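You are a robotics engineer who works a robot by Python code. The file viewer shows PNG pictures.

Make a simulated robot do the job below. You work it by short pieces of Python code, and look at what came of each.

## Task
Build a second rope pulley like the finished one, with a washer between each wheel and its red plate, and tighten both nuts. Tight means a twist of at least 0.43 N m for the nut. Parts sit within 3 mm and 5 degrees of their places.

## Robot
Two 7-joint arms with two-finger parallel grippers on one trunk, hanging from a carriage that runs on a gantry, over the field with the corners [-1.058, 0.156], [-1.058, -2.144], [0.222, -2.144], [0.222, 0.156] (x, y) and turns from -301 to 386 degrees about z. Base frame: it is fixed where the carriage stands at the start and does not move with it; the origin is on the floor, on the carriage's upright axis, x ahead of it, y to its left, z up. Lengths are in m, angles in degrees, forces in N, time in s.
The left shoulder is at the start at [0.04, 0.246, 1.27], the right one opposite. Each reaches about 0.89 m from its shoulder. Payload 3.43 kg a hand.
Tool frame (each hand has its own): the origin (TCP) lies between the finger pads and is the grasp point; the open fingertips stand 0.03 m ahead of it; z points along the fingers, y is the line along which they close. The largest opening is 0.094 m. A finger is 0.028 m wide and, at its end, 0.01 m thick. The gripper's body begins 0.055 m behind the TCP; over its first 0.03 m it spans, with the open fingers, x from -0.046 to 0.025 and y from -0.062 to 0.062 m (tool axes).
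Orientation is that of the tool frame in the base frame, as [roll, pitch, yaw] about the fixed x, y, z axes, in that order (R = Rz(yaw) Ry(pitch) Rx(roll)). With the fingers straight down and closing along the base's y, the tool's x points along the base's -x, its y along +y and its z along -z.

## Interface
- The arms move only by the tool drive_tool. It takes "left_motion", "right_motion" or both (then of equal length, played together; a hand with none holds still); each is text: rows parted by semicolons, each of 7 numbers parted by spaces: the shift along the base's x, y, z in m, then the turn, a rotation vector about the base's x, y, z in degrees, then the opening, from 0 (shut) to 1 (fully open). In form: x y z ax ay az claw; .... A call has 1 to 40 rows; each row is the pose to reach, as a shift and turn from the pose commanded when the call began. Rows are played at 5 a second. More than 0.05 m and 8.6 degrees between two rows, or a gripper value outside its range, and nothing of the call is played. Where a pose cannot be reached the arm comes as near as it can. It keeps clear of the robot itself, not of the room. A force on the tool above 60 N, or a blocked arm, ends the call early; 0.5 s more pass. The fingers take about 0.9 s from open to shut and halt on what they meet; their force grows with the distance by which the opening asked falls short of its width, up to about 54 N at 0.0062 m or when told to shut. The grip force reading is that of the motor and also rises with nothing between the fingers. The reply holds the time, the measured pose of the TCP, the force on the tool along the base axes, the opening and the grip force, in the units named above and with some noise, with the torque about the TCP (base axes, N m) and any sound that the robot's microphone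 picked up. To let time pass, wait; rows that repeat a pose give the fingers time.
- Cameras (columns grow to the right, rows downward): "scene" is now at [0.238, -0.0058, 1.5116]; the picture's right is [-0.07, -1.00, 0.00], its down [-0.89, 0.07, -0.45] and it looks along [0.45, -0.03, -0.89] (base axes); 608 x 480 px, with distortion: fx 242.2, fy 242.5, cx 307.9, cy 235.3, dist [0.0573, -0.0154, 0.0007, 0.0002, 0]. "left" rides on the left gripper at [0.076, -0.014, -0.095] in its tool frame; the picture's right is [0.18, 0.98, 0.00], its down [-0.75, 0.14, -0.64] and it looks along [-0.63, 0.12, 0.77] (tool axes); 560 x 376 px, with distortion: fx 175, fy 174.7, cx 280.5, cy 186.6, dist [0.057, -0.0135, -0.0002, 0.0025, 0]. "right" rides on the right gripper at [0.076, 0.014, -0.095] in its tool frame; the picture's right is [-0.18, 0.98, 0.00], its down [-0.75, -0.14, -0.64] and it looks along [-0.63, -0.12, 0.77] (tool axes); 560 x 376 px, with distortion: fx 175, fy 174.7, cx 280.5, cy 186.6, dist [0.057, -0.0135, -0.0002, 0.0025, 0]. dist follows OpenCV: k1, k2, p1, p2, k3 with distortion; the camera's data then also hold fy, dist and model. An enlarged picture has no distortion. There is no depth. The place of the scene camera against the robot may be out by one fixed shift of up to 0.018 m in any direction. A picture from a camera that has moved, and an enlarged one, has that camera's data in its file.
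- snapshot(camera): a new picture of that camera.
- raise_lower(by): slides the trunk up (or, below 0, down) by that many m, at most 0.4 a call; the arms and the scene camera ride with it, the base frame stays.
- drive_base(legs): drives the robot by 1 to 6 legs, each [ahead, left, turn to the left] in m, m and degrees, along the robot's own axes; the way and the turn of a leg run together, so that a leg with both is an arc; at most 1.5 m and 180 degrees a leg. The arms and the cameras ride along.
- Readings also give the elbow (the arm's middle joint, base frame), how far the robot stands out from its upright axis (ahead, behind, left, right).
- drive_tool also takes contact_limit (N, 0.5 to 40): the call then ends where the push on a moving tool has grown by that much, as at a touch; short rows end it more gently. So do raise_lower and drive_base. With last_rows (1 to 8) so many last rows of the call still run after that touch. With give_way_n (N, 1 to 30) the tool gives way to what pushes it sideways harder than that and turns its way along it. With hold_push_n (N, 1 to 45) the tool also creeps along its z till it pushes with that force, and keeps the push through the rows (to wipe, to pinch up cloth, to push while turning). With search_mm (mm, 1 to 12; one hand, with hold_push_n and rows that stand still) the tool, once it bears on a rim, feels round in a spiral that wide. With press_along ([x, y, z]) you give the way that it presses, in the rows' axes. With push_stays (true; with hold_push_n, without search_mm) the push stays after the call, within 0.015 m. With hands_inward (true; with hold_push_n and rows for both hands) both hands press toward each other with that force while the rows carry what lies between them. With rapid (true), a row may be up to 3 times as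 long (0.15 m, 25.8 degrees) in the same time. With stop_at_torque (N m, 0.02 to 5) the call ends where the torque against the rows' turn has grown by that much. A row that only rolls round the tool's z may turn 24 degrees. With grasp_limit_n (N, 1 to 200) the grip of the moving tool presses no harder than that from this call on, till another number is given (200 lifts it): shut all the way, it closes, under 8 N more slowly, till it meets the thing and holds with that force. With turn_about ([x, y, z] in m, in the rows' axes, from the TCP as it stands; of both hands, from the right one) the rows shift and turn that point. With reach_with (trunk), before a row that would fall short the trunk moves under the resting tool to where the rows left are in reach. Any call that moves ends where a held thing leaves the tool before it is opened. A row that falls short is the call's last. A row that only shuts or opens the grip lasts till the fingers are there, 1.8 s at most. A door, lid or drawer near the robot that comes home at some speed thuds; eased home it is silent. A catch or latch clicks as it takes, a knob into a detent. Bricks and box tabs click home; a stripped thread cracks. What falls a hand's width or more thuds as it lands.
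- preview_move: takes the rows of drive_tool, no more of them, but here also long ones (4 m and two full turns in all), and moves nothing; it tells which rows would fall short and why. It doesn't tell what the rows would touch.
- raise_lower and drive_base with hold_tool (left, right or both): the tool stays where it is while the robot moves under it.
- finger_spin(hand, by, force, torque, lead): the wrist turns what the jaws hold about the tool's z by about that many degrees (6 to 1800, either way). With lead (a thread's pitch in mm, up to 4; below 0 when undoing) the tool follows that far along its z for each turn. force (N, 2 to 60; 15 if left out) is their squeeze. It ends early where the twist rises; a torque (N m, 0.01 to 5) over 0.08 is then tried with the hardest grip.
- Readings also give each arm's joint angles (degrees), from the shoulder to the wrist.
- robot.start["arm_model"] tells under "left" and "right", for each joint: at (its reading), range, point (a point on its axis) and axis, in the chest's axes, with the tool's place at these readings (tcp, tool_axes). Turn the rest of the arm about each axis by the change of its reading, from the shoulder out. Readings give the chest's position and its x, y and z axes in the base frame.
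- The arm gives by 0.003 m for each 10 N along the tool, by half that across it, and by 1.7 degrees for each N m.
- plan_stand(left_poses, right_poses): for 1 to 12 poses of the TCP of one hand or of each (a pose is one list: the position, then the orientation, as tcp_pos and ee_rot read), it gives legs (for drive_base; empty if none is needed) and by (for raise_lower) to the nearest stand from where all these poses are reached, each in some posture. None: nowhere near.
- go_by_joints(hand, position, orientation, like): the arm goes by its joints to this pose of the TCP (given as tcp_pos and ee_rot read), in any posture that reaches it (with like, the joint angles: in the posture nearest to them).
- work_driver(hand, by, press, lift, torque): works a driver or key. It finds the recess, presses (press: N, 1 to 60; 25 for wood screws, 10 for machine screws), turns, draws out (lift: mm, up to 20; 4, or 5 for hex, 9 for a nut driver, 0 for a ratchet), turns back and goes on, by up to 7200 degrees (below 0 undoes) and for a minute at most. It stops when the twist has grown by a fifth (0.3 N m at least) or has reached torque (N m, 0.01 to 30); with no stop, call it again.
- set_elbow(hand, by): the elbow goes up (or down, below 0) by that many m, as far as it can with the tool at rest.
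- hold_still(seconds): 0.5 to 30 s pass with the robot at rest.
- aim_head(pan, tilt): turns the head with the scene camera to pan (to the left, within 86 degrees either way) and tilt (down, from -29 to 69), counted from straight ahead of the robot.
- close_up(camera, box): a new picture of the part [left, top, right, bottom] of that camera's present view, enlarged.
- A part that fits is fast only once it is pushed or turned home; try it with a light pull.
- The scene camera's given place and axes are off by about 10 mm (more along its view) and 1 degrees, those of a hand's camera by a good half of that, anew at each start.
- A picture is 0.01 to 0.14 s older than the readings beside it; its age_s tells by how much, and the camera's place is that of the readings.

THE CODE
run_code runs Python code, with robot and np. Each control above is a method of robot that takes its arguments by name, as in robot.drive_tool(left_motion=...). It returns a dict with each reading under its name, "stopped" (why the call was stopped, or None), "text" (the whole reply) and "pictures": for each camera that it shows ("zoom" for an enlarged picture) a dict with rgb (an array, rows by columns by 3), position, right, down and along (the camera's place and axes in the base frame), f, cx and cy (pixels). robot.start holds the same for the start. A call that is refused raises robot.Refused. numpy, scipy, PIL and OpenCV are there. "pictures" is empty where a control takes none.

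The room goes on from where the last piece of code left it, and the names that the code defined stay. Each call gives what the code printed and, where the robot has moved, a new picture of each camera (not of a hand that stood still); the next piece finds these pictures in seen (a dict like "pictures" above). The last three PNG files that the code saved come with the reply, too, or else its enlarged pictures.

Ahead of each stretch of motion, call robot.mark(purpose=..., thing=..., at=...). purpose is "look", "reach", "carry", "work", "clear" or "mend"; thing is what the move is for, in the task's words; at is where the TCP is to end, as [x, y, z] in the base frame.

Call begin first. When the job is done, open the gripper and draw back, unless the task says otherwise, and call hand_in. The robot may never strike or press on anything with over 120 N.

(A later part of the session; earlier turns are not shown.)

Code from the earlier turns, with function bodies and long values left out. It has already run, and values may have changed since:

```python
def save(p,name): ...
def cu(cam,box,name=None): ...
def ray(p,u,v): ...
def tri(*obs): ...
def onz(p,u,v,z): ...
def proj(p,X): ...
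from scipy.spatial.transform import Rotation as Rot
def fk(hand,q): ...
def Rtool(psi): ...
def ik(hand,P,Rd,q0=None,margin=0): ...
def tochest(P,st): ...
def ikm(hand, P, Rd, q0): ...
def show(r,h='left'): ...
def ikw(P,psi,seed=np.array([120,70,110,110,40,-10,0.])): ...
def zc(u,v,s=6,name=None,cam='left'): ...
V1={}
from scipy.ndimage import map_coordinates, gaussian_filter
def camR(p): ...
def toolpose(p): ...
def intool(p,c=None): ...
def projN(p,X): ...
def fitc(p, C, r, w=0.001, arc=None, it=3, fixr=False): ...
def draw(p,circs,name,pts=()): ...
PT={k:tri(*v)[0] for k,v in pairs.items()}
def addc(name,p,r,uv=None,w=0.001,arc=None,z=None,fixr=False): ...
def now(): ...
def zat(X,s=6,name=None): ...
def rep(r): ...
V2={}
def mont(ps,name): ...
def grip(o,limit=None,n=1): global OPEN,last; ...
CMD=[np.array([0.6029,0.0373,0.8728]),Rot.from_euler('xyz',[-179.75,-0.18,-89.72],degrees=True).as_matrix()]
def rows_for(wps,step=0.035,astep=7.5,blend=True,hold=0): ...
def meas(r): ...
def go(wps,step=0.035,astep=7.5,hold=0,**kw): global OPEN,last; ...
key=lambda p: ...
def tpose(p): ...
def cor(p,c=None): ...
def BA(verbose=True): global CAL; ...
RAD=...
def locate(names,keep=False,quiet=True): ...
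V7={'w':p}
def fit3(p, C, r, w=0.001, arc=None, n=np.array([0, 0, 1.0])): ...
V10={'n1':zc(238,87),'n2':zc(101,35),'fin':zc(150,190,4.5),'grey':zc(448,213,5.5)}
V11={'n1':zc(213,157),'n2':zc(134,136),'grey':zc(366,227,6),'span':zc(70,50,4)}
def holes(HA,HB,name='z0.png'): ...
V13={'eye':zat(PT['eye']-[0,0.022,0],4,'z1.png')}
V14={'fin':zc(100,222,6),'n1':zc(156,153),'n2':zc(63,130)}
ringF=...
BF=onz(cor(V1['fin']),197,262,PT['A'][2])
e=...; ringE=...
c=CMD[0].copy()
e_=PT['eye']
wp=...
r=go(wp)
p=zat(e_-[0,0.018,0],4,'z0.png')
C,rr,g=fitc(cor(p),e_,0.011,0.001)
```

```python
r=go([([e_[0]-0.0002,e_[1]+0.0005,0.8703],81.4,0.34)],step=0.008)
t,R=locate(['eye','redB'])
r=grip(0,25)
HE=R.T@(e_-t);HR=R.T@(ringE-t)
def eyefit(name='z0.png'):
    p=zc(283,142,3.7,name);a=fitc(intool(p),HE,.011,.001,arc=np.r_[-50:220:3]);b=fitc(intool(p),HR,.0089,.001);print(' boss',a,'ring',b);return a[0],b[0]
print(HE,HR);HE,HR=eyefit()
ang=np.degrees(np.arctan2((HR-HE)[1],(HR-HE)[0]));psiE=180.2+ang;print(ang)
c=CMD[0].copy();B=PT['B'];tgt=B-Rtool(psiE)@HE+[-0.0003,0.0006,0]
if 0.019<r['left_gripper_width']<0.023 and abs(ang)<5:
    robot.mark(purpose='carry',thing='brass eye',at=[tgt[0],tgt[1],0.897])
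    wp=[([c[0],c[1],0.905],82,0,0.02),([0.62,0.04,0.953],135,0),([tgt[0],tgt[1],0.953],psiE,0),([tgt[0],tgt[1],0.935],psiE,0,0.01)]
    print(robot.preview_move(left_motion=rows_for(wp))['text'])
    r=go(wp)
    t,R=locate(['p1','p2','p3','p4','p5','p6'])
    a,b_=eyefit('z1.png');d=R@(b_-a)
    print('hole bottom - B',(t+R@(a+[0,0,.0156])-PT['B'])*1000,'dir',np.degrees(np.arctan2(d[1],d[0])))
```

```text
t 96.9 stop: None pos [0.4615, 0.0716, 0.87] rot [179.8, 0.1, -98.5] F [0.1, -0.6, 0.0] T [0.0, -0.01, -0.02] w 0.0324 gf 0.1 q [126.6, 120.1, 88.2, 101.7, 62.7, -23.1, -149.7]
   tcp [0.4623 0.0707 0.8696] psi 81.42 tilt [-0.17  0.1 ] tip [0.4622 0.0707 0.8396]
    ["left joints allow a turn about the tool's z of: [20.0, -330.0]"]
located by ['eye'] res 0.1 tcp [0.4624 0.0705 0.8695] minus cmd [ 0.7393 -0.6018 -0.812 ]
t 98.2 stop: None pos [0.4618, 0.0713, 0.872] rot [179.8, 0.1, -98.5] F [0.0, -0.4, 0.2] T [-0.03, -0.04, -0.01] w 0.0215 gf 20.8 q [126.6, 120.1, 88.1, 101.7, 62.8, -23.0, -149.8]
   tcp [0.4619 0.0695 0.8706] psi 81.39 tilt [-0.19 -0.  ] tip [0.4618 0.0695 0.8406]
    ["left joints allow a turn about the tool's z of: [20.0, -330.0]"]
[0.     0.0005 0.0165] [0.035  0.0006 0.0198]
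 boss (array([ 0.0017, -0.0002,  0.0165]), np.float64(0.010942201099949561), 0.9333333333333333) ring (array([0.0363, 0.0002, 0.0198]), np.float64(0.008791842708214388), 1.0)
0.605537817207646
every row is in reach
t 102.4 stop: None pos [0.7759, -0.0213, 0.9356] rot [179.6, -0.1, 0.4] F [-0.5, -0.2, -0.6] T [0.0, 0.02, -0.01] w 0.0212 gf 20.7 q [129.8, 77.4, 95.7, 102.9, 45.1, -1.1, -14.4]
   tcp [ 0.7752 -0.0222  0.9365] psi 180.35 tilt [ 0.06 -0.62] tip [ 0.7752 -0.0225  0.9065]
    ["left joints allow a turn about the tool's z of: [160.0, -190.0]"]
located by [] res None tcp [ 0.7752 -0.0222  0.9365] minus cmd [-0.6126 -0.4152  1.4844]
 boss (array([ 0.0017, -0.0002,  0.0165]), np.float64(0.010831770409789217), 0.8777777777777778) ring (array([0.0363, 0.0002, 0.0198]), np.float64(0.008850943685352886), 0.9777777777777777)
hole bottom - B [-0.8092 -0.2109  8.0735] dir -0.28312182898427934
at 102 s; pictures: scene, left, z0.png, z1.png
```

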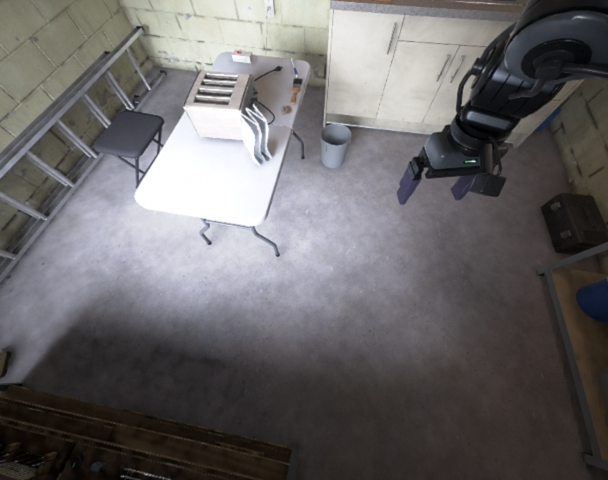

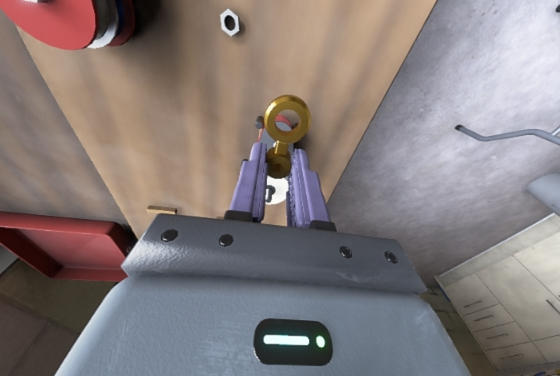

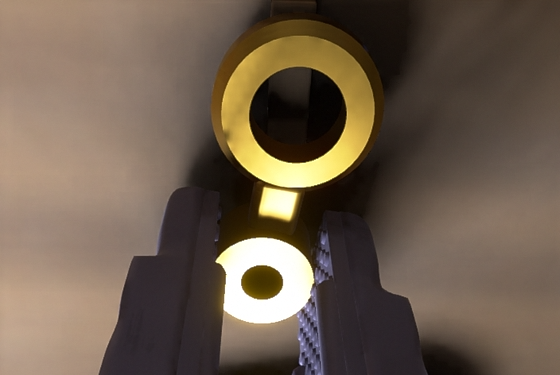

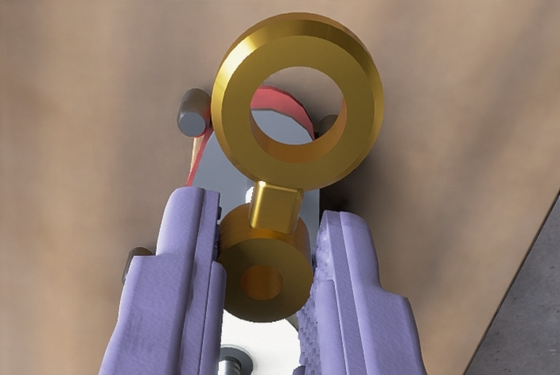

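```python
V15={'n1':zc(230,24),'p4':zat(PT['p4']),'A':zat(PT['A'])}
mont([V10['n1'],V10['n2'],V11['n1'],V11['n2']],'z0.png');mont([V15['n1'],V15['p4'],V15['A'],V1['n1']],'z1.png')
print(projN(cor(V15['p4']),PT['p4']),projN(cor(V15['A']),PT['A']))
```

```text
[279.3541 185.1159] [279.4116 188.1227]
at 102 s; pictures: z0.png, z1.png
```

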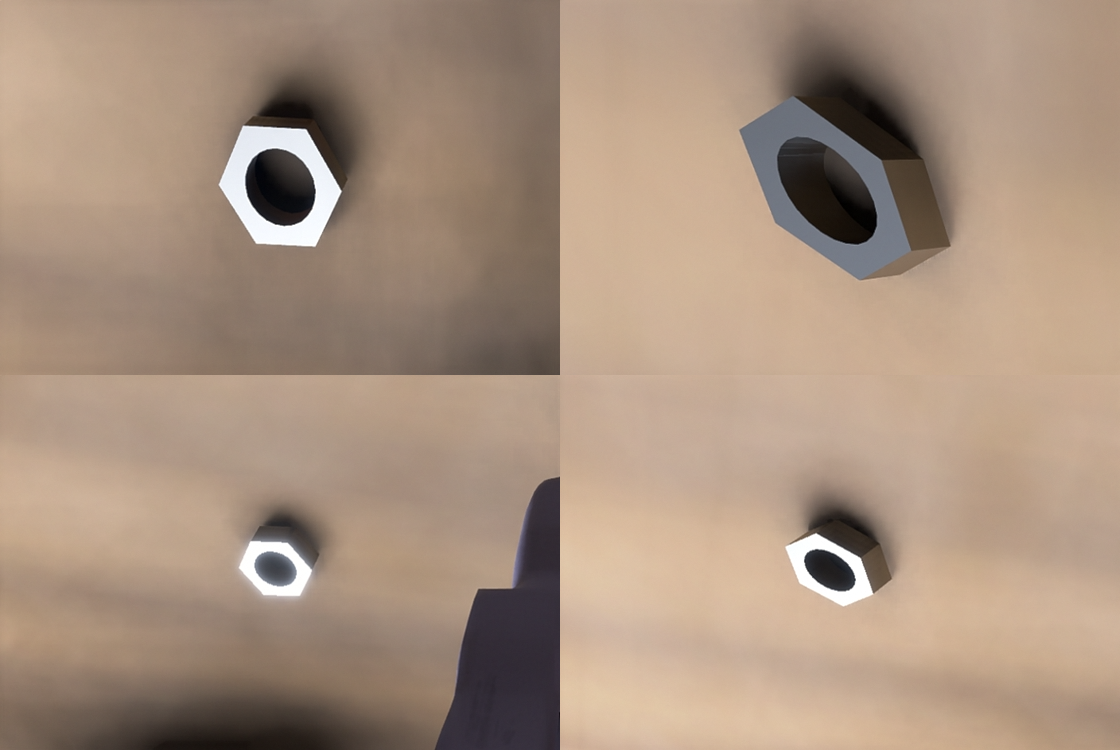

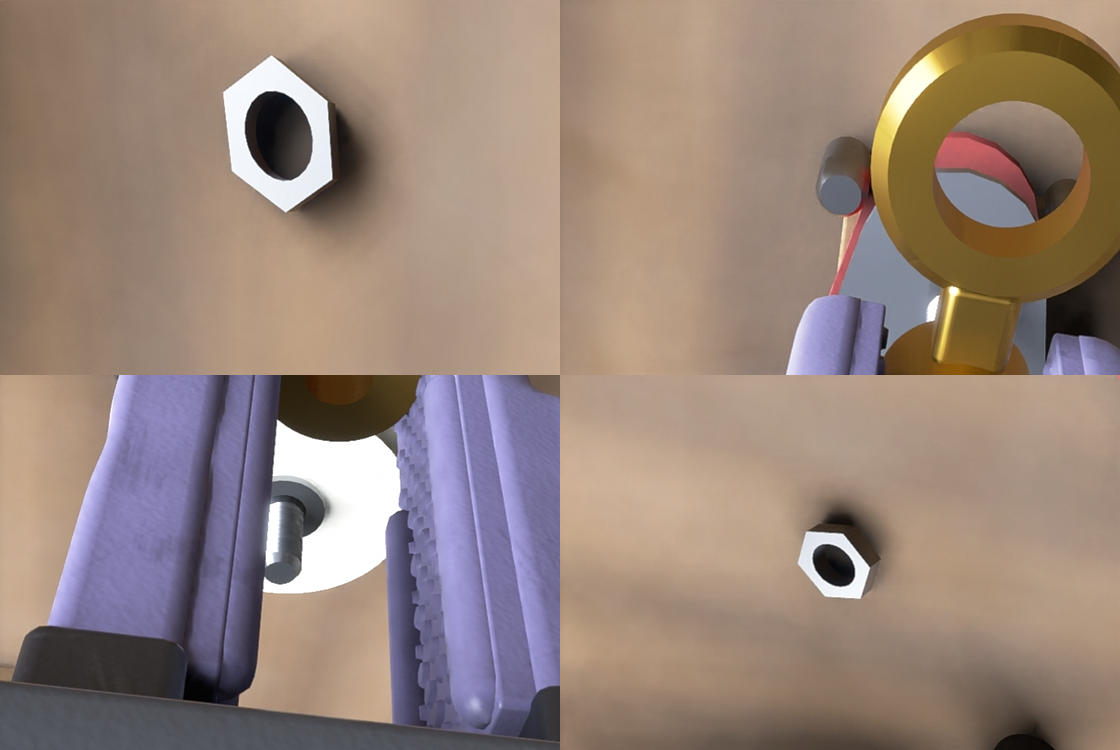

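```python
PT['n1']=onz(cor(V10['n1']),280,187,0.844);PT['n2']=onz(cor(V10['n2']),267,190,0.844)
for k in ('n1','n2'):
    for V in (V1,V7,V10): addc(k,V[k],.0042,w=0.0015)
addc('n1',V15['n1'],.0042,(279,136),w=0.0007);addc('p4',V15['p4'],.0035,(281,194),w=0.0005);addc('A',V15['A'],.003,(283,196),w=0.0004)
RAD.update(n1=.0042,n2=.0042)
BA(['A','B','redA','redB','n1','n2'])
t,R=tpose(V15['A']);p=zc(283,142,3.7)
for dz in (0,0.0006,0.0012):
    a=fitc(intool(p),HE+[-dz*.68,0,dz],.011,.001,arc=np.r_[-50:220:3]);b_=fitc(intool(p),HR+[-dz*.37,0,dz],.0089,.001)
    print(dz,a,np.linalg.norm((a[0]-b_[0])[:2]),(t+R@(a[0]+[0,0,.0156])-PT['B'])*1000)
print(t,t-CMD[0])
```

```text
n1 uv 273.5 190.1 [0.8528 0.0298 0.844 ] r 4.26 good 1.00
n1 uv 268.4 192.5 [0.8528 0.0298 0.844 ] r 4.25 good 0.98
n1 uv 280.0 187.5 [0.8527 0.0296 0.844 ] r 4.28 good 1.00
n2 uv 270.3 192.8 [0.9379 0.0179 0.844 ] r 4.28 good 1.00
n2 uv 36.7 200.8 [0.9379 0.0178 0.844 ] r 4.27 good 1.00
n2 uv 267.3 191.5 [0.9376 0.0176 0.844 ] r 4.30 good 1.00
n1 uv 278.5 136.2 [0.8517 0.0296 0.844 ] r 4.32 good 1.00
p4 uv 280.0 195.3 [ 0.7807 -0.0019  0.8535] r 3.62 good 0.61
A uv 279.7 197.8 [ 0.7153 -0.0226  0.8963] r 2.96 good 0.80
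CAL mm [ 3.7791  0.5585 -3.6211] deg [-0.4641 -0.6608 -0.025 ] sd [0.3395 0.1999 0.4558] fw [0.0136 0.001 ] rms 0.34 bad []
last view corr [ 0.7717 -0.0098 -1.1067] [ 0.0071 -0.0207  0.0302]
  A [ 0.7176 -0.0225  0.8969]
  B [ 0.7776 -0.0225  0.8969]
  redA [0.428  0.1327 0.8487]
  redB [0.488  0.1326 0.8488]
  n1 [0.8527 0.0293 0.8445]
  n2 [0.9377 0.0172 0.8445]
0 (array([ 0.0018, -0.0001,  0.0165]), np.float64(0.010843209420275552), 0.9) 0.034653474889824586 [0.1128 0.0979 6.4372]
0.0006 (array([ 0.0014, -0.    ,  0.0171]), np.float64(0.01090240953074359), 0.8888888888888888) 0.0348429938380787 [-0.2958  0.0225  5.8374]
0.0012 (array([0.0009, 0.    , 0.0177]), np.float64(0.010957057878388736), 0.8777777777777778) 0.03502815800431152 [-0.701  -0.0565  5.2377]
[ 0.776  -0.0222  0.9354] [ 0.0002 -0.0004  0.0004]
at 102 s; pictures: 537_zoom.png
```

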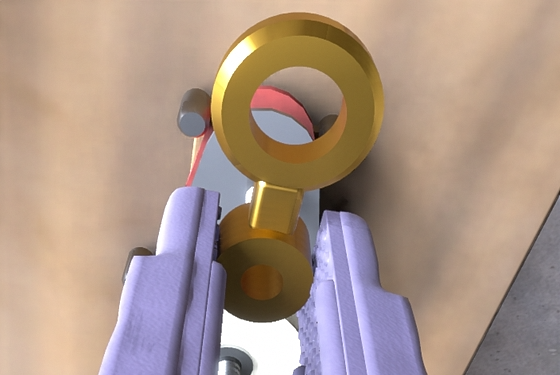

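```python
HE=np.array([0.0009,0,0.0177]);HR=b_[0].copy()
c=CMD[0].copy()+[0.0007,0,0];psiE+=0.3
r=go([(c-[0,0,0.003],psiE,0,0.003),(c-[0,0,0.010],psiE,0,0.003),([c[0],c[1],0.8971],psiE,0)],step=0.005,contact_limit=6)
t,R=locate(['p4','p6','n1','A'])
a,b_=eyefit('z0.png');d=R@(b_-a);print('boss top',t+R@a,'dir',np.degrees(np.arctan2(d[1],d[0])))
```

```text
t 104.9 stop: None pos [0.7772, -0.0199, 0.8973] rot [179.3, 0.5, 0.8] F [-0.9, -0.5, 0.1] T [-0.01, 0.01, 0.02] w 0.0212 gf 20.4 q [131.5, 82.1, 99.4, 98.2, 39.6, -0.6, -13.8]
   tcp [ 0.7761 -0.0208  0.8976] psi 180.79 tilt [-0.35 -0.7 ] tip [ 0.7759 -0.0212  0.8676]
    ["left joints allow a turn about the tool's z of: [160.0, -180.0]"]
located by ['n1'] res 0.1 tcp [ 0.7763 -0.0214  0.8974] minus cmd [-0.1933  0.3628  0.318 ]
 boss (array([0.0009, 0.    , 0.0177]), np.float64(0.010999678562736682), 0.6555555555555556) ring (array([0.036 , 0.0004, 0.021 ]), np.float64(0.008966192031773691), 0.9777777777777777)
boss top [ 0.7771 -0.0216  0.8797] dir 0.06829619316492072
at 105 s; pictures: scene, left, z0.png
```

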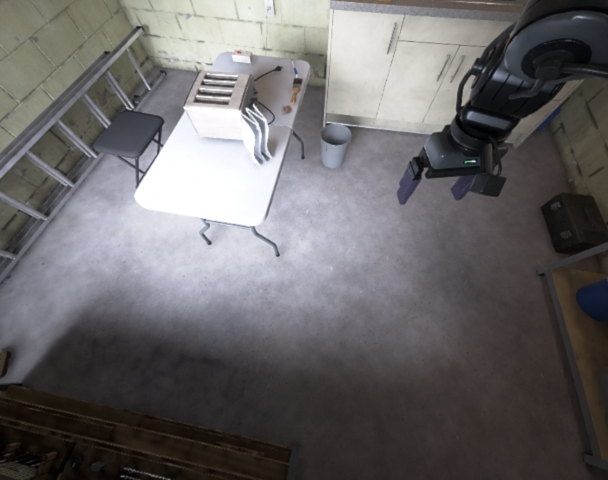

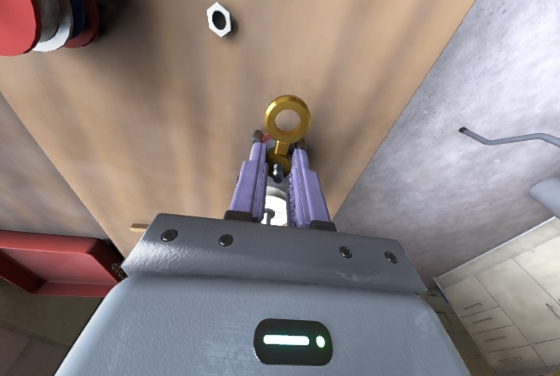

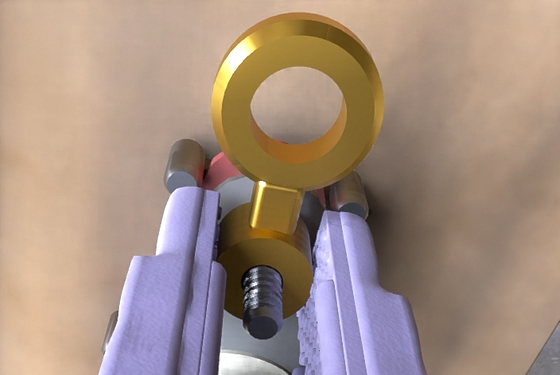

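```python
c=CMD[0].copy()
robot.mark(purpose='clear',thing='brass eye',at=[c[0],c[1],0.947])
r=grip(0.36)
t,R=locate(['p4','p6','n1','A'])
a,b_=eyefit('z0.png');d=R@(b_-a);print('boss top',t+R@a,'dir',np.degrees(np.arctan2(d[1],d[0])))
p=zat(PT['B']);print(fitc(cor(p),PT['B'],.003,.0015),PT['B']);draw(cor(p),[(PT['B'],.003)],'z1.png')
```

```text
t 105.6 stop: None pos [0.7773, -0.02, 0.897] rot [179.3, 0.5, 0.8] F [0.1, 1.1, 0.1] T [0.04, 0.01, -0.02] w 0.0343 gf 0.1 q [131.5, 82.1, 99.4, 98.2, 39.6, -0.6, -13.8]
   tcp [ 0.7762 -0.0209  0.8973] psi 180.78 tilt [-0.34 -0.69] tip [ 0.7761 -0.0212  0.8673]
    ["left joints allow a turn about the tool's z of: [160.0, -180.0]"]
located by ['n1'] res 0.1 tcp [ 0.7764 -0.0216  0.8972] minus cmd [-0.0783  0.2179  0.0875]
 boss (array([ 0.0015, -0.0003,  0.0177]), np.float64(0.011429239005414643), 0.6666666666666666) ring (array([0.0373, 0.0002, 0.021 ]), np.float64(0.008866418996136114), 0.8111111111111111)
boss top [ 0.7779 -0.0214  0.8795] dir -0.089382133743389
(array([ 0.7783, -0.0215,  0.8969]), np.float64(0.0029273361519309006), 0.9777777777777777) [ 0.7776 -0.0225  0.8969]
at 106 s; pictures: scene, left, z0.png, z1.png
```

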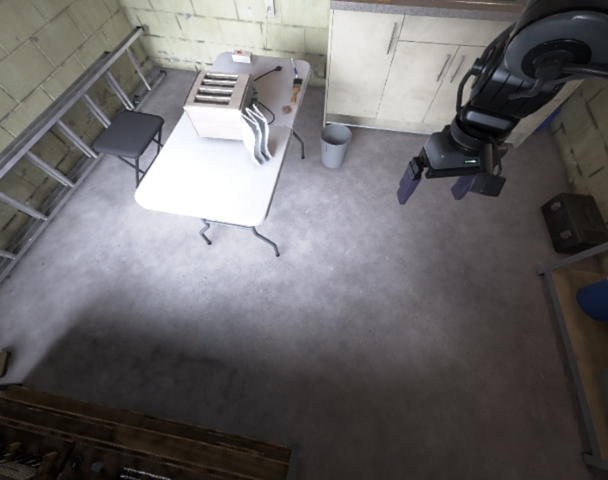

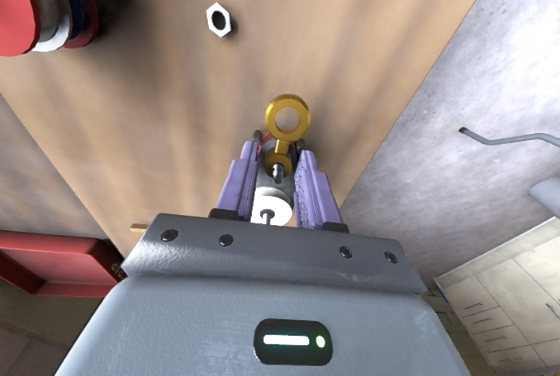

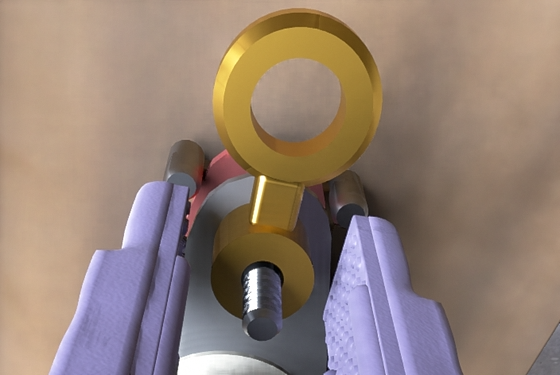

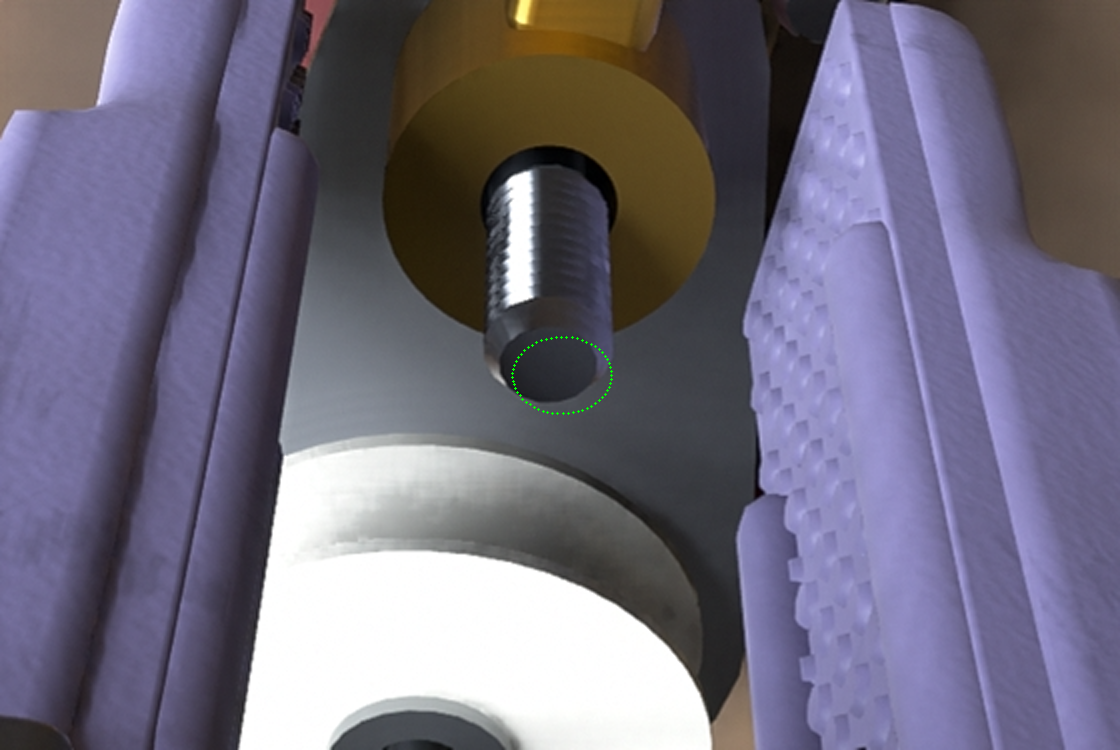

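```python
g_=PT['redA']
robot.mark(purpose='reach',thing='red top plate',at=[g_[0],g_[1],0.872])
wp=[([c[0],c[1],0.95],psiE,0.36,0.018),([0.73,0.01,0.952],180.5,0.45),([g_[0],g_[1]+0.0006,0.92],180,0.8),([g_[0],g_[1]+0.0006,0.897],180,0.8,0.012)]
print(robot.preview_move(left_motion=rows_for(wp))['text'])
r=go(wp)
t,R=locate(['redA','redB'],keep=True);off=t-CMD[0]
p=zat((PT['redA']*0.65+PT['redB']*0.35),2.5,'z0.png')
print(fitc(cor(p),PT['redA'],.029,.002,arc=np.r_[85:275:4]))
```

```text
every row is in reach
t 109.6 stop: None pos [0.4282, 0.1327, 0.8971] rot [179.7, 0.2, -0.2] F [0.0, 0.1, 0.1] T [-0.02, 0.01, -0.02] w 0.0742 gf 0.0 q [120.0, 128.1, 86.4, 91.5, 69.6, -18.1, -51.1]
   tcp [0.4273 0.1348 0.897 ] psi 179.84 tilt [-0.21 -0.3 ] tip [0.4272 0.1347 0.867 ]
    ["left joints allow a turn about the tool's z of: [120.0, -240.0]"]
located by ['redA', 'redB'] res 0.8 tcp [0.4279 0.1329 0.8963] minus cmd [-0.1349 -0.4285 -0.7378]
(array([0.4282, 0.1327, 0.8487]), np.float64(0.028850295363947582), 1.0)
at 110 s; pictures: scene, left, z0.png
```

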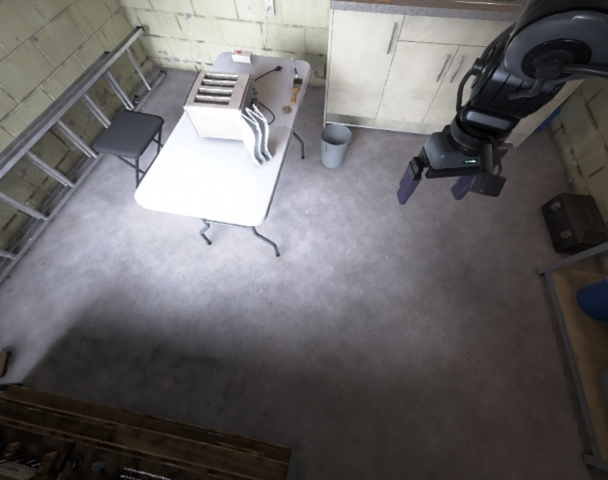

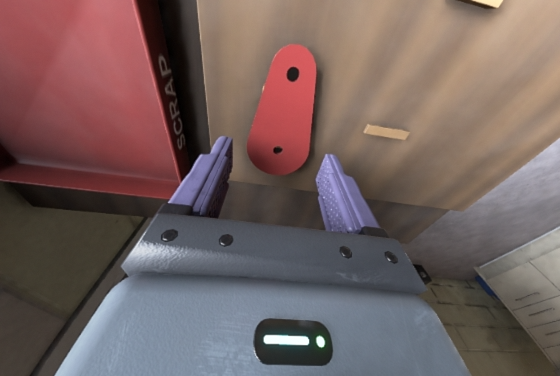

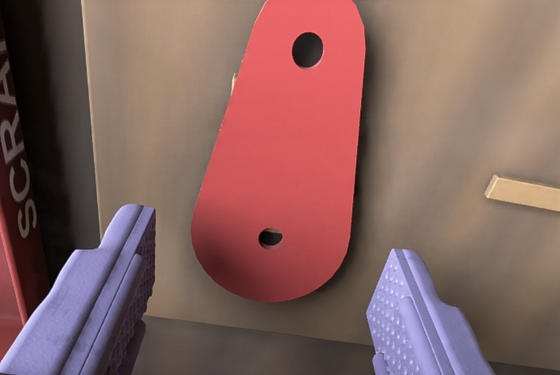

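```python
r=go([([g_[0]+0.0005,g_[1]+0.0005,0.8722],180,0.74)],step=0.008)
r=grip(0,25)
t,R=locate(['redA','redB'])
HA=R.T@(PT['redA']-t);HB=R.T@(PT['redB']-t);print(HA,HB)
HA,HB=holes(HA,HB)
c=CMD[0].copy();A=PT['A'];tgt=A-Rtool(180)@HA+[-0.0003,0.0008,0]
if 0.055<r['left_gripper_width']<0.059 and abs(np.linalg.norm(HA-HB)-0.06)<0.001:
    robot.mark(purpose='carry',thing='red top plate',at=[tgt[0],tgt[1],0.907])
    r=go([([c[0],c[1],0.905],180,0,0.015),([0.56,0.07,0.945],180,0)])
    a,b_=holes(HA,HB)
    if np.linalg.norm(b_-HB)<0.0015:
        r=go([([tgt[0],tgt[1],0.947],180.5,0),([tgt[0],tgt[1],0.929],180.5,0,0.008)])
        t,R=locate(['p1','p2','p3','p4','p5','p6'])
        a,b_=holes(HA,HB)
        print((t+R@HA-PT['A'])*1000,(t+R@b_-PT['B'])*1000)
        p=zat(PT['B'],6);p2_=zat(PT['A'],6)
        draw(cor(p),[(PT['B'],.003),(t+R@HB,.0045)],'z1.png');draw(cor(p2_),[(PT['A'],.003),(t+R@HA,.0045)],'z2.png')
```

```text
t 111.2 stop: None pos [0.4274, 0.133, 0.8729] rot [179.7, 0.3, -0.2] F [0.3, 0.3, -0.3] T [0.01, 0.02, 0.01] w 0.0713 gf 0.1 q [121.9, 129.5, 87.5, 88.3, 66.3, -18.6, -48.8]
   tcp [0.4276 0.1327 0.8734] psi 179.89 tilt [-0.22 -0.37] tip [0.4275 0.1325 0.8434]
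    ["left joints allow a turn about the tool's z of: [130.0, -240.0]"]
t 113.0 stop: None pos [0.4283, 0.133, 0.8726] rot [179.7, 0.3, -0.2] F [-0.5, -0.5, -0.4] T [0.02, -0.01, -0.02] w 0.057 gf 21.0 q [122.0, 129.4, 87.4, 88.3, 66.2, -18.6, -48.7]
   tcp [0.429  0.133  0.8721] psi 179.87 tilt [-0.18 -0.29] tip [0.4289 0.1328 0.8421]
    ["left joints allow a turn about the tool's z of: [130.0, -240.0]"]
located by ['redA', 'redB'] res 2.8 tcp [0.4283 0.1325 0.8722] minus cmd [-0.201  -0.7175  0.0385]
[-0.0002 -0.0003  0.0235] [ 0.0597 -0.0004  0.0233]
  hole [-0.0002 -0.      0.0235] 4.53 0.9444444444444444
  hole [ 0.0601 -0.0007  0.0233] 4.24 0.7333333333333333
  rim (array([-0.0006,  0.    ,  0.024 ]), array([0.267 , 0.6738]), 0.8775510204081632) dist 0.0602942456285671
t 115.2 stop: None pos [0.5598, 0.0693, 0.9448] rot [179.7, 0.3, -0.2] F [0.3, 0.1, -0.2] T [0.02, 0.01, 0.01] w 0.057 gf 20.8 q [121.9, 102.2, 85.6, 110.0, 66.5, -14.6, -44.3]
   tcp [0.5607 0.0697 0.9462] psi 179.83 tilt [-0.31 -0.38] tip [0.5606 0.0695 0.9162]
    ["left joints allow a turn about the tool's z of: [130.0, -210.0]"]
  hole [-0.0002 -0.      0.0235] 4.55 0.9
  hole [ 0.06   -0.0007  0.0233] 4.27 0.8888888888888888
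  rim (array([-0.0007,  0.0001,  0.0242]), array([0.5133, 0.6046]), 0.9183673469387755) dist 0.06025614100083237
t 117.4 stop: None pos [0.7182, -0.0214, 0.9285] rot [179.6, 0.2, 0.4] F [0.3, 0.3, -0.3] T [0.04, 0.03, 0.03] w 0.057 gf 21.1 q [130.1, 79.9, 94.8, 110.1, 45.9, -7.2, -21.5]
   tcp [ 0.718  -0.0216  0.9284] psi 180.45 tilt [-0.27 -0.44] tip [ 0.7178 -0.0218  0.8984]
    ["left joints allow a turn about the tool's z of: [150.0, -190.0]"]
located by ['p3', 'p4'] res 0.3 tcp [ 0.7177 -0.0225  0.9284] minus cmd [ 0.1097 -0.8078 -0.6427]
  hole [-0.0002 -0.0001  0.0235] 4.52 0.8444444444444444
  hole [ 0.0601 -0.0006  0.0233] 4.23 0.8
  rim (array([-0.0008,  0.0001,  0.0242]), array([0.4405, 0.7239]), 0.9183673469387755) dist 0.06028077539722584
[-0.3037 -0.1912  8.0035] [-0.0176  0.9315  7.8779]
at 117 s; pictures: scene, left, z0.png, z1.png, z2.png
```

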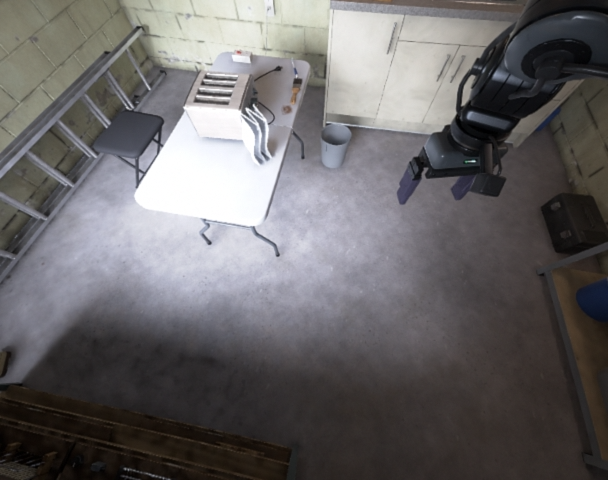

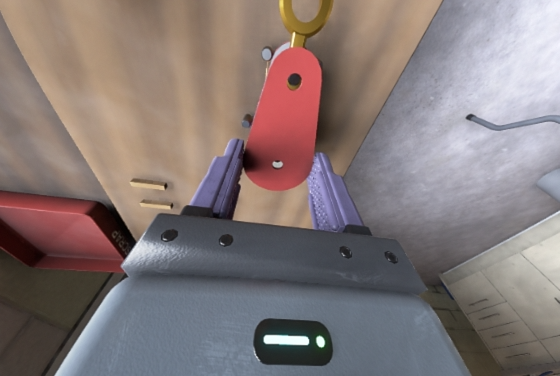

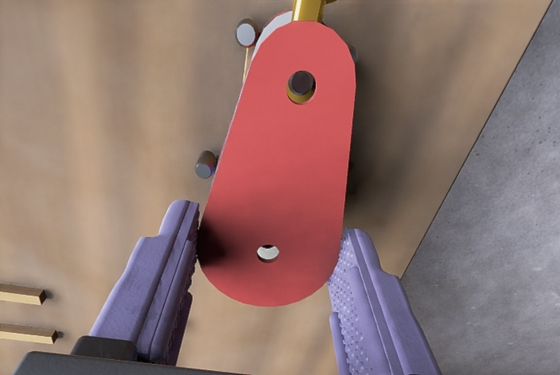

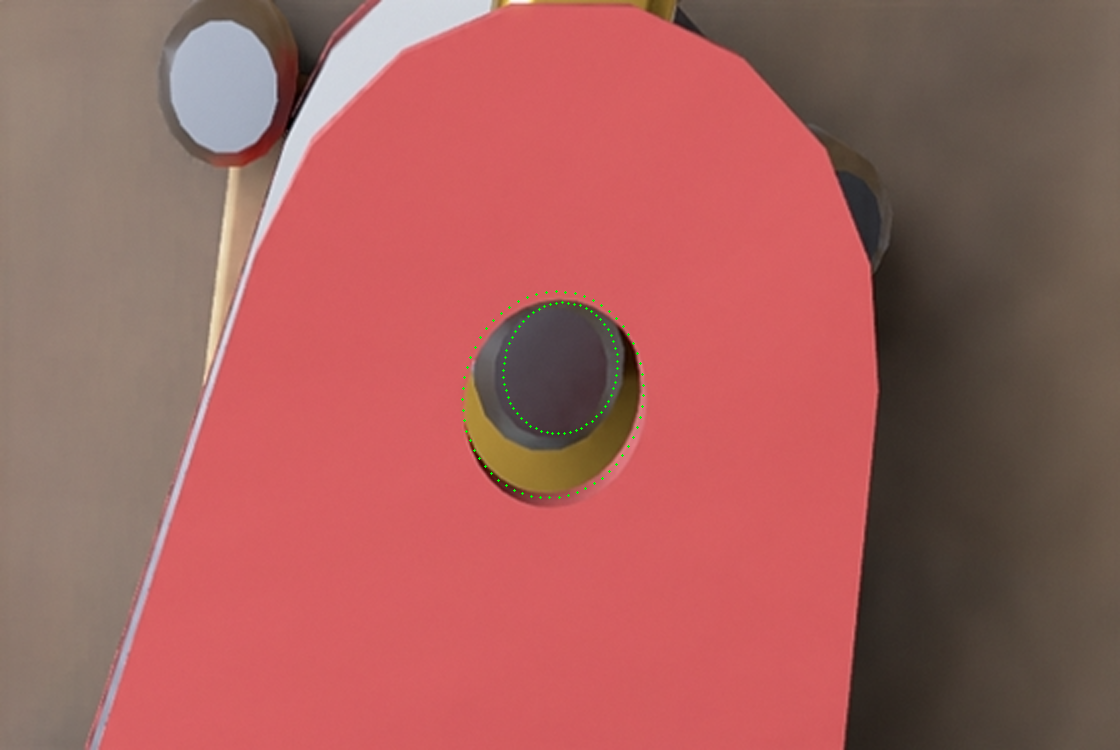

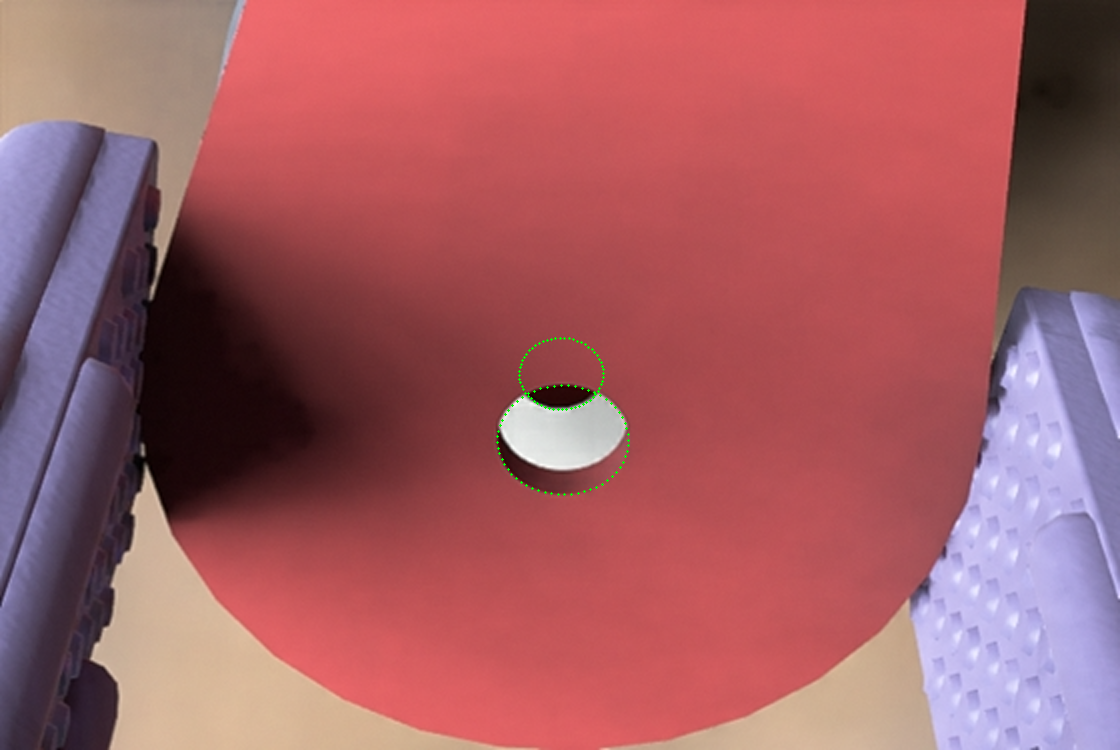

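```python
c=CMD[0].copy()+[0.0006,-0.0002,0]
r=go([(c-[0,0,0.003],180.1,0,0.003),([c[0],c[1],0.9076],180.1,0,0.003)],contact_limit=5)
t,R=locate(['p3','p4','p5','p6'])
a,b_=holes(HA,HB);print(t+R@HA,t+R@b_)
```

```text
t 119.6 stop: None pos [0.7181, -0.0214, 0.9085] rot [179.6, 0.3, 0.1] F [0.0, 0.4, -0.7] T [-0.01, 0.0, -0.01] w 0.057 gf 21.4 q [131.3, 82.4, 96.7, 107.6, 42.8, -7.6, -21.6]
   tcp [ 0.7181 -0.022   0.9064] psi 179.88 tilt [-0.34 -0.39] tip [ 0.7179 -0.0222  0.8764]
    ["left joints allow a turn about the tool's z of: [150.0, -190.0]"]
located by ['p3', 'p4'] res 1.0 tcp [ 0.7177 -0.0229  0.9076] minus cmd [-0.4408 -0.9836  0.0119]
  hole [-0.0002 -0.      0.0235] 4.51 0.6111111111111112
  hole [ 0.0598 -0.0005  0.0233] 4.49 0.6111111111111112
  rim (array([-0.0008,  0.0001,  0.0242]), array([0.4716, 0.7828]), 0.8979591836734694) dist 0.05995163588727331
[ 0.7174 -0.023   0.8841] [ 0.7773 -0.0227  0.884 ]
at 120 s; pictures: scene, left, z0.png
```

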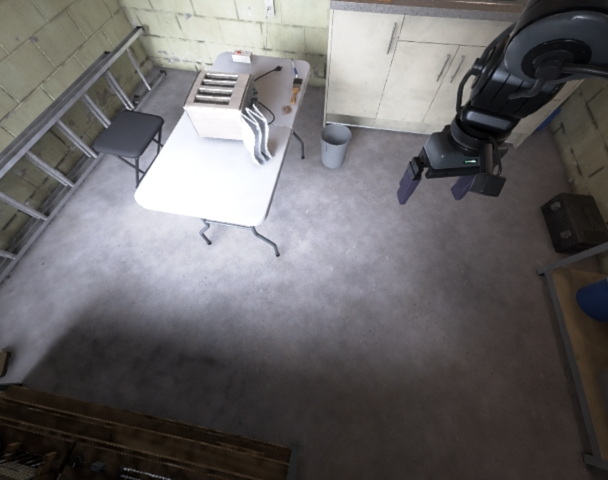

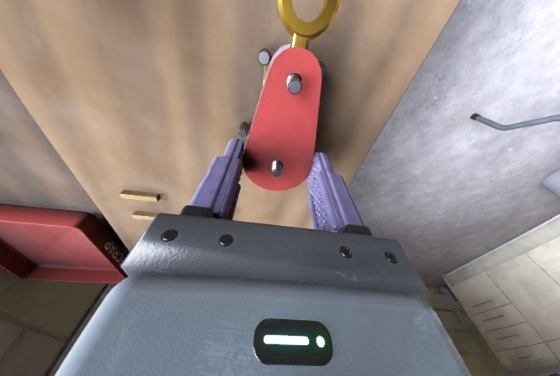

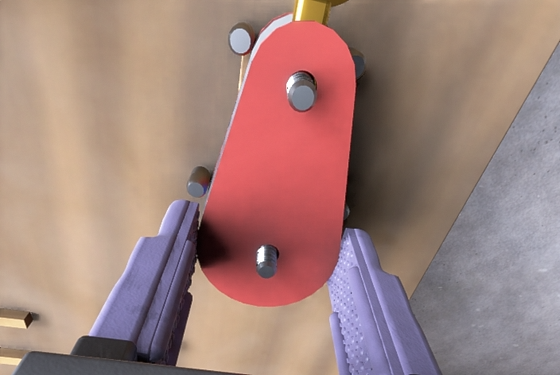

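```python
def hexfit(p,C,a0=None,af=0.0065):
    im=gaussian_filter(p['rgb'].astype(float).sum(2),1.0)
    def score(x):
        s=0
        for k in range(6):
            a=np.radians(x[2]+60*k);n=np.array([np.cos(a),np.sin(a),0]);e=np.array([-n[1],n[0],0])
            P=np.r_[x[0],x[1],C[2]]+n*af+np.linspace(-.003,.003,13)[:,None]*e
            v=[map_coordinates(im,projN(p,P+n*d)[:,::-1].T,order=1) for d in(-.0002,.0002)]
            s+=np.sqrt(abs(np.mean(v[0]-v[1])))
        return -s
    from scipy.optimize import minimize
    a=min(np.arange(0,60,2.),key=lambda a:score([C[0],C[1],a])) if a0 is None else a0
    s=minimize(lambda y:score([C[0]+y[0]*1e-3,C[1]+y[1]*1e-3,a+y[2]*5]),[0,0,0],method='Nelder-Mead',options=dict(initial_simplex=np.vstack([np.zeros(3),np.eye(3)*.2])))
    return np.array([C[0]+s.x[0]*1e-3,C[1]+s.x[1]*1e-3,C[2]]),(a+s.x[2]*5)%60
def hexpts(C,a): return [C+0.0075*np.array([np.cos(np.radians(a+30+60*k)),np.sin(np.radians(a+30+60*k)),0]) for k in range(6)]
for k in('n1','n2'): print(k,hexfit(cor(V10[k]),PT[k]),hexfit(cor(V1[k]),PT[k]))
an=hexfit(cor(V15['n1']),PT['n1'])[1];print(an)
psiN=(an-90)%60+180
if psiN>215: psiN-=60
print('psi',psiN)
c=CMD[0].copy();n_=PT['n1']
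robot.mark(purpose='clear',thing='red top plate',at=[c[0],c[1],0.95])
r=grip(0.73)
t,R=locate(['p3','p4','p5','p6'])
for k in 'AB':
    p=zat(PT[k]);print(k,fitc(cor(p),PT[k],.003,.0012),PT[k])
p=zc(290,100,1.9,'z1.png')
robot.mark(purpose='reach',thing='first nut',at=[n_[0],n_[1],0.869])
wp=[([c[0],c[1],0.95],180.1,0.73,0.018),([0.80,0.008,0.95],psiN,0.4),([n_[0],n_[1]+0.0005,0.935],psiN,0.32),([n_[0],n_[1]+0.0005,0.887],psiN,0.30,0.015)]
print(robot.preview_move(left_motion=rows_for(wp))['text'])
r=go(wp)
t,R=locate(['n1','n2','p3','p4','p6'],keep=True)
p=zat(n_);C,an=hexfit(cor(p),n_);print(C,an);draw(cor(p),[(C,.0042)],'z0.png',hexpts(C,an)+hexpts(C-[0,0,.0065],an))
```

```text
n1 (array([0.8527, 0.0293, 0.8445]), np.float64(37.40511733821891)) (array([0.8527, 0.0293, 0.8445]), np.float64(37.37940855472839))
n2 (array([0.9377, 0.0172, 0.8445]), np.float64(59.78605387153221)) (array([0.9378, 0.0172, 0.8445]), np.float64(0.7204215277223208))
37.63818934443064
psi 187.63818934443066
t 120.4 stop: None pos [0.7182, -0.0214, 0.9086] rot [179.6, 0.3, 0.1] F [0.0, -0.1, -0.1] T [-0.01, 0.0, 0.02] w 0.069 gf 0.0 q [131.3, 82.4, 96.7, 107.6, 42.8, -7.6, -21.6]
   tcp [ 0.7181 -0.022   0.9064] psi 179.88 tilt [-0.32 -0.38] tip [ 0.718  -0.0222  0.8764]
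    ["left joints allow a turn about the tool's z of: [150.0, -190.0]"]
located by ['p3', 'p4'] res 0.9 tcp [ 0.7178 -0.0229  0.9074] minus cmd [-0.3931 -0.9349 -0.1817]
A (array([ 0.7178, -0.0223,  0.8969]), np.float64(0.002966252983888108), 0.8777777777777778) [ 0.7176 -0.0225  0.8969]
B (array([ 0.7773, -0.0221,  0.8969]), np.float64(0.002969523130637525), 1.0) [ 0.7776 -0.0225  0.8969]
every row is in reach
t 123.3 stop: None pos [0.8521, 0.0303, 0.8872] rot [179.6, 0.3, 7.2] F [0.1, 0.1, -0.2] T [0.0, 0.05, -0.03] w 0.0281 gf 0.1 q [133.4, 90.0, 95.8, 75.5, 42.0, 11.2, 1.6]
   tcp [0.8543 0.0303 0.8868] psi 187.38 tilt [-0.17 -0.34] tip [0.8542 0.0301 0.8568]
    ["left joints allow a turn about the tool's z of: [170.0, -170.0]"]
located by ['n1', 'n2', 'p4'] res 0.7 tcp [0.853  0.0299 0.8878] minus cmd [0.2169 0.1461 0.78  ]
[0.8527 0.0293 0.8445] 37.64496394935532
at 123 s; pictures: scene, left, z1.png, z0.png
```

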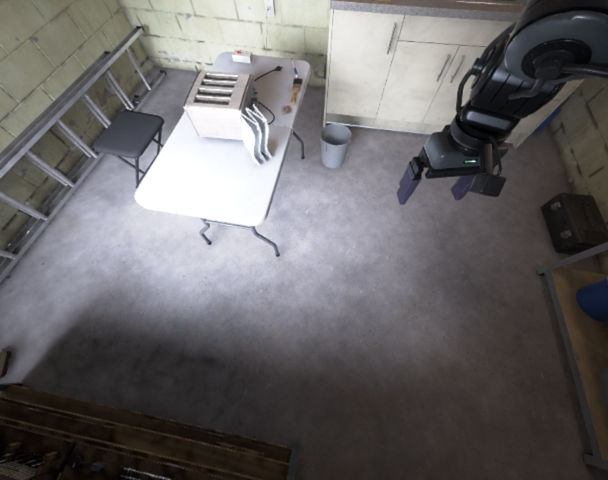

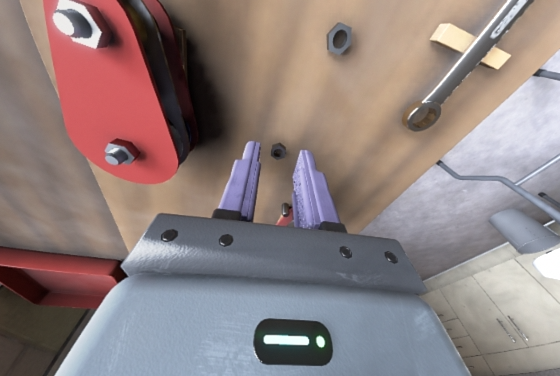

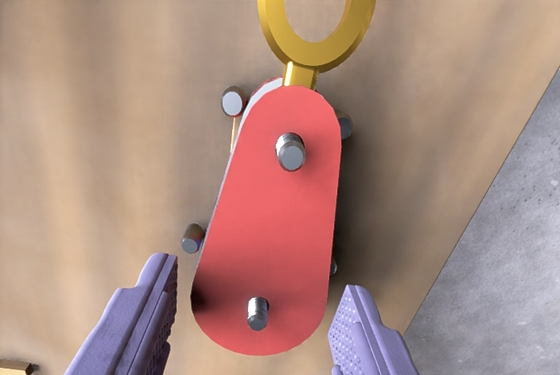

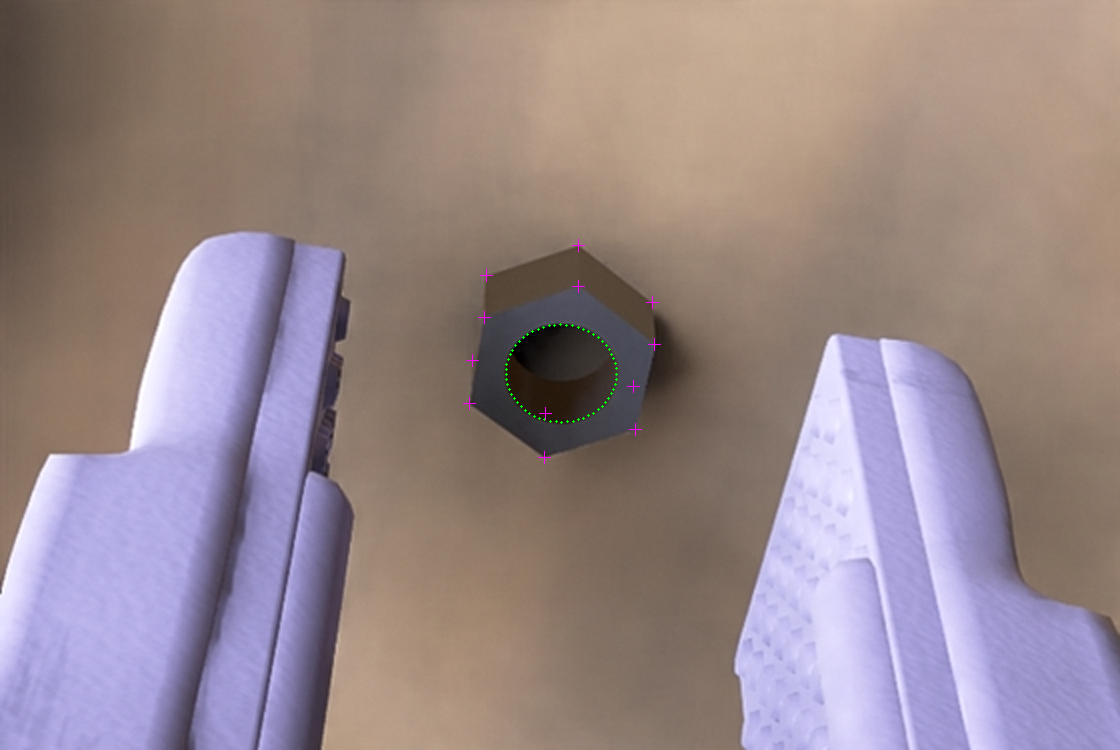

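```python
V16={'fin':zc(110,100,1.9),'finA':zc(120,153),'finB':zc(75,25,4),'span':zc(455,65,2.5)}
tx,ty=np.radians([-0.25,-0.42]);CMD[1]=Rot.from_rotvec([ty,-tx,0]).as_matrix()@Rtool(psiN-0.25)
r=go([([n_[0]-0.0002,n_[1],0.874],psiN,0.26,0.006),([n_[0]-0.0002,n_[1],0.8686],psiN,0.25,0.003)],contact_limit=4)
t,R=locate(['n1','n2','p3','p4','p6'],keep=True)
HN=R.T@(n_-t);print(HN)
p=zat(n_,6,'z0.png')
```

```text
t 124.9 stop: None pos [0.8513, 0.0308, 0.8693] rot [-179.9, 0.1, 7.7] F [-0.2, -0.6, 0.4] T [-0.02, -0.02, 0.03] w 0.0242 gf 0.0 q [135.0, 92.1, 97.2, 73.8, 38.6, 11.3, 1.0]
   tcp [0.8516 0.0307 0.8689] psi 187.84 tilt [-0.07  0.13] tip [0.8515 0.0307 0.8389]
    ["left joints allow a turn about the tool's z of: [170.0, -170.0]"]
located by ['n1', 'n2'] res 0.2 tcp [0.8519 0.0289 0.8692] minus cmd [-0.6026 -0.366   0.5634]
[ 0.0009 -0.0002  0.0246]
at 125 s; pictures: scene, left, z0.png
```

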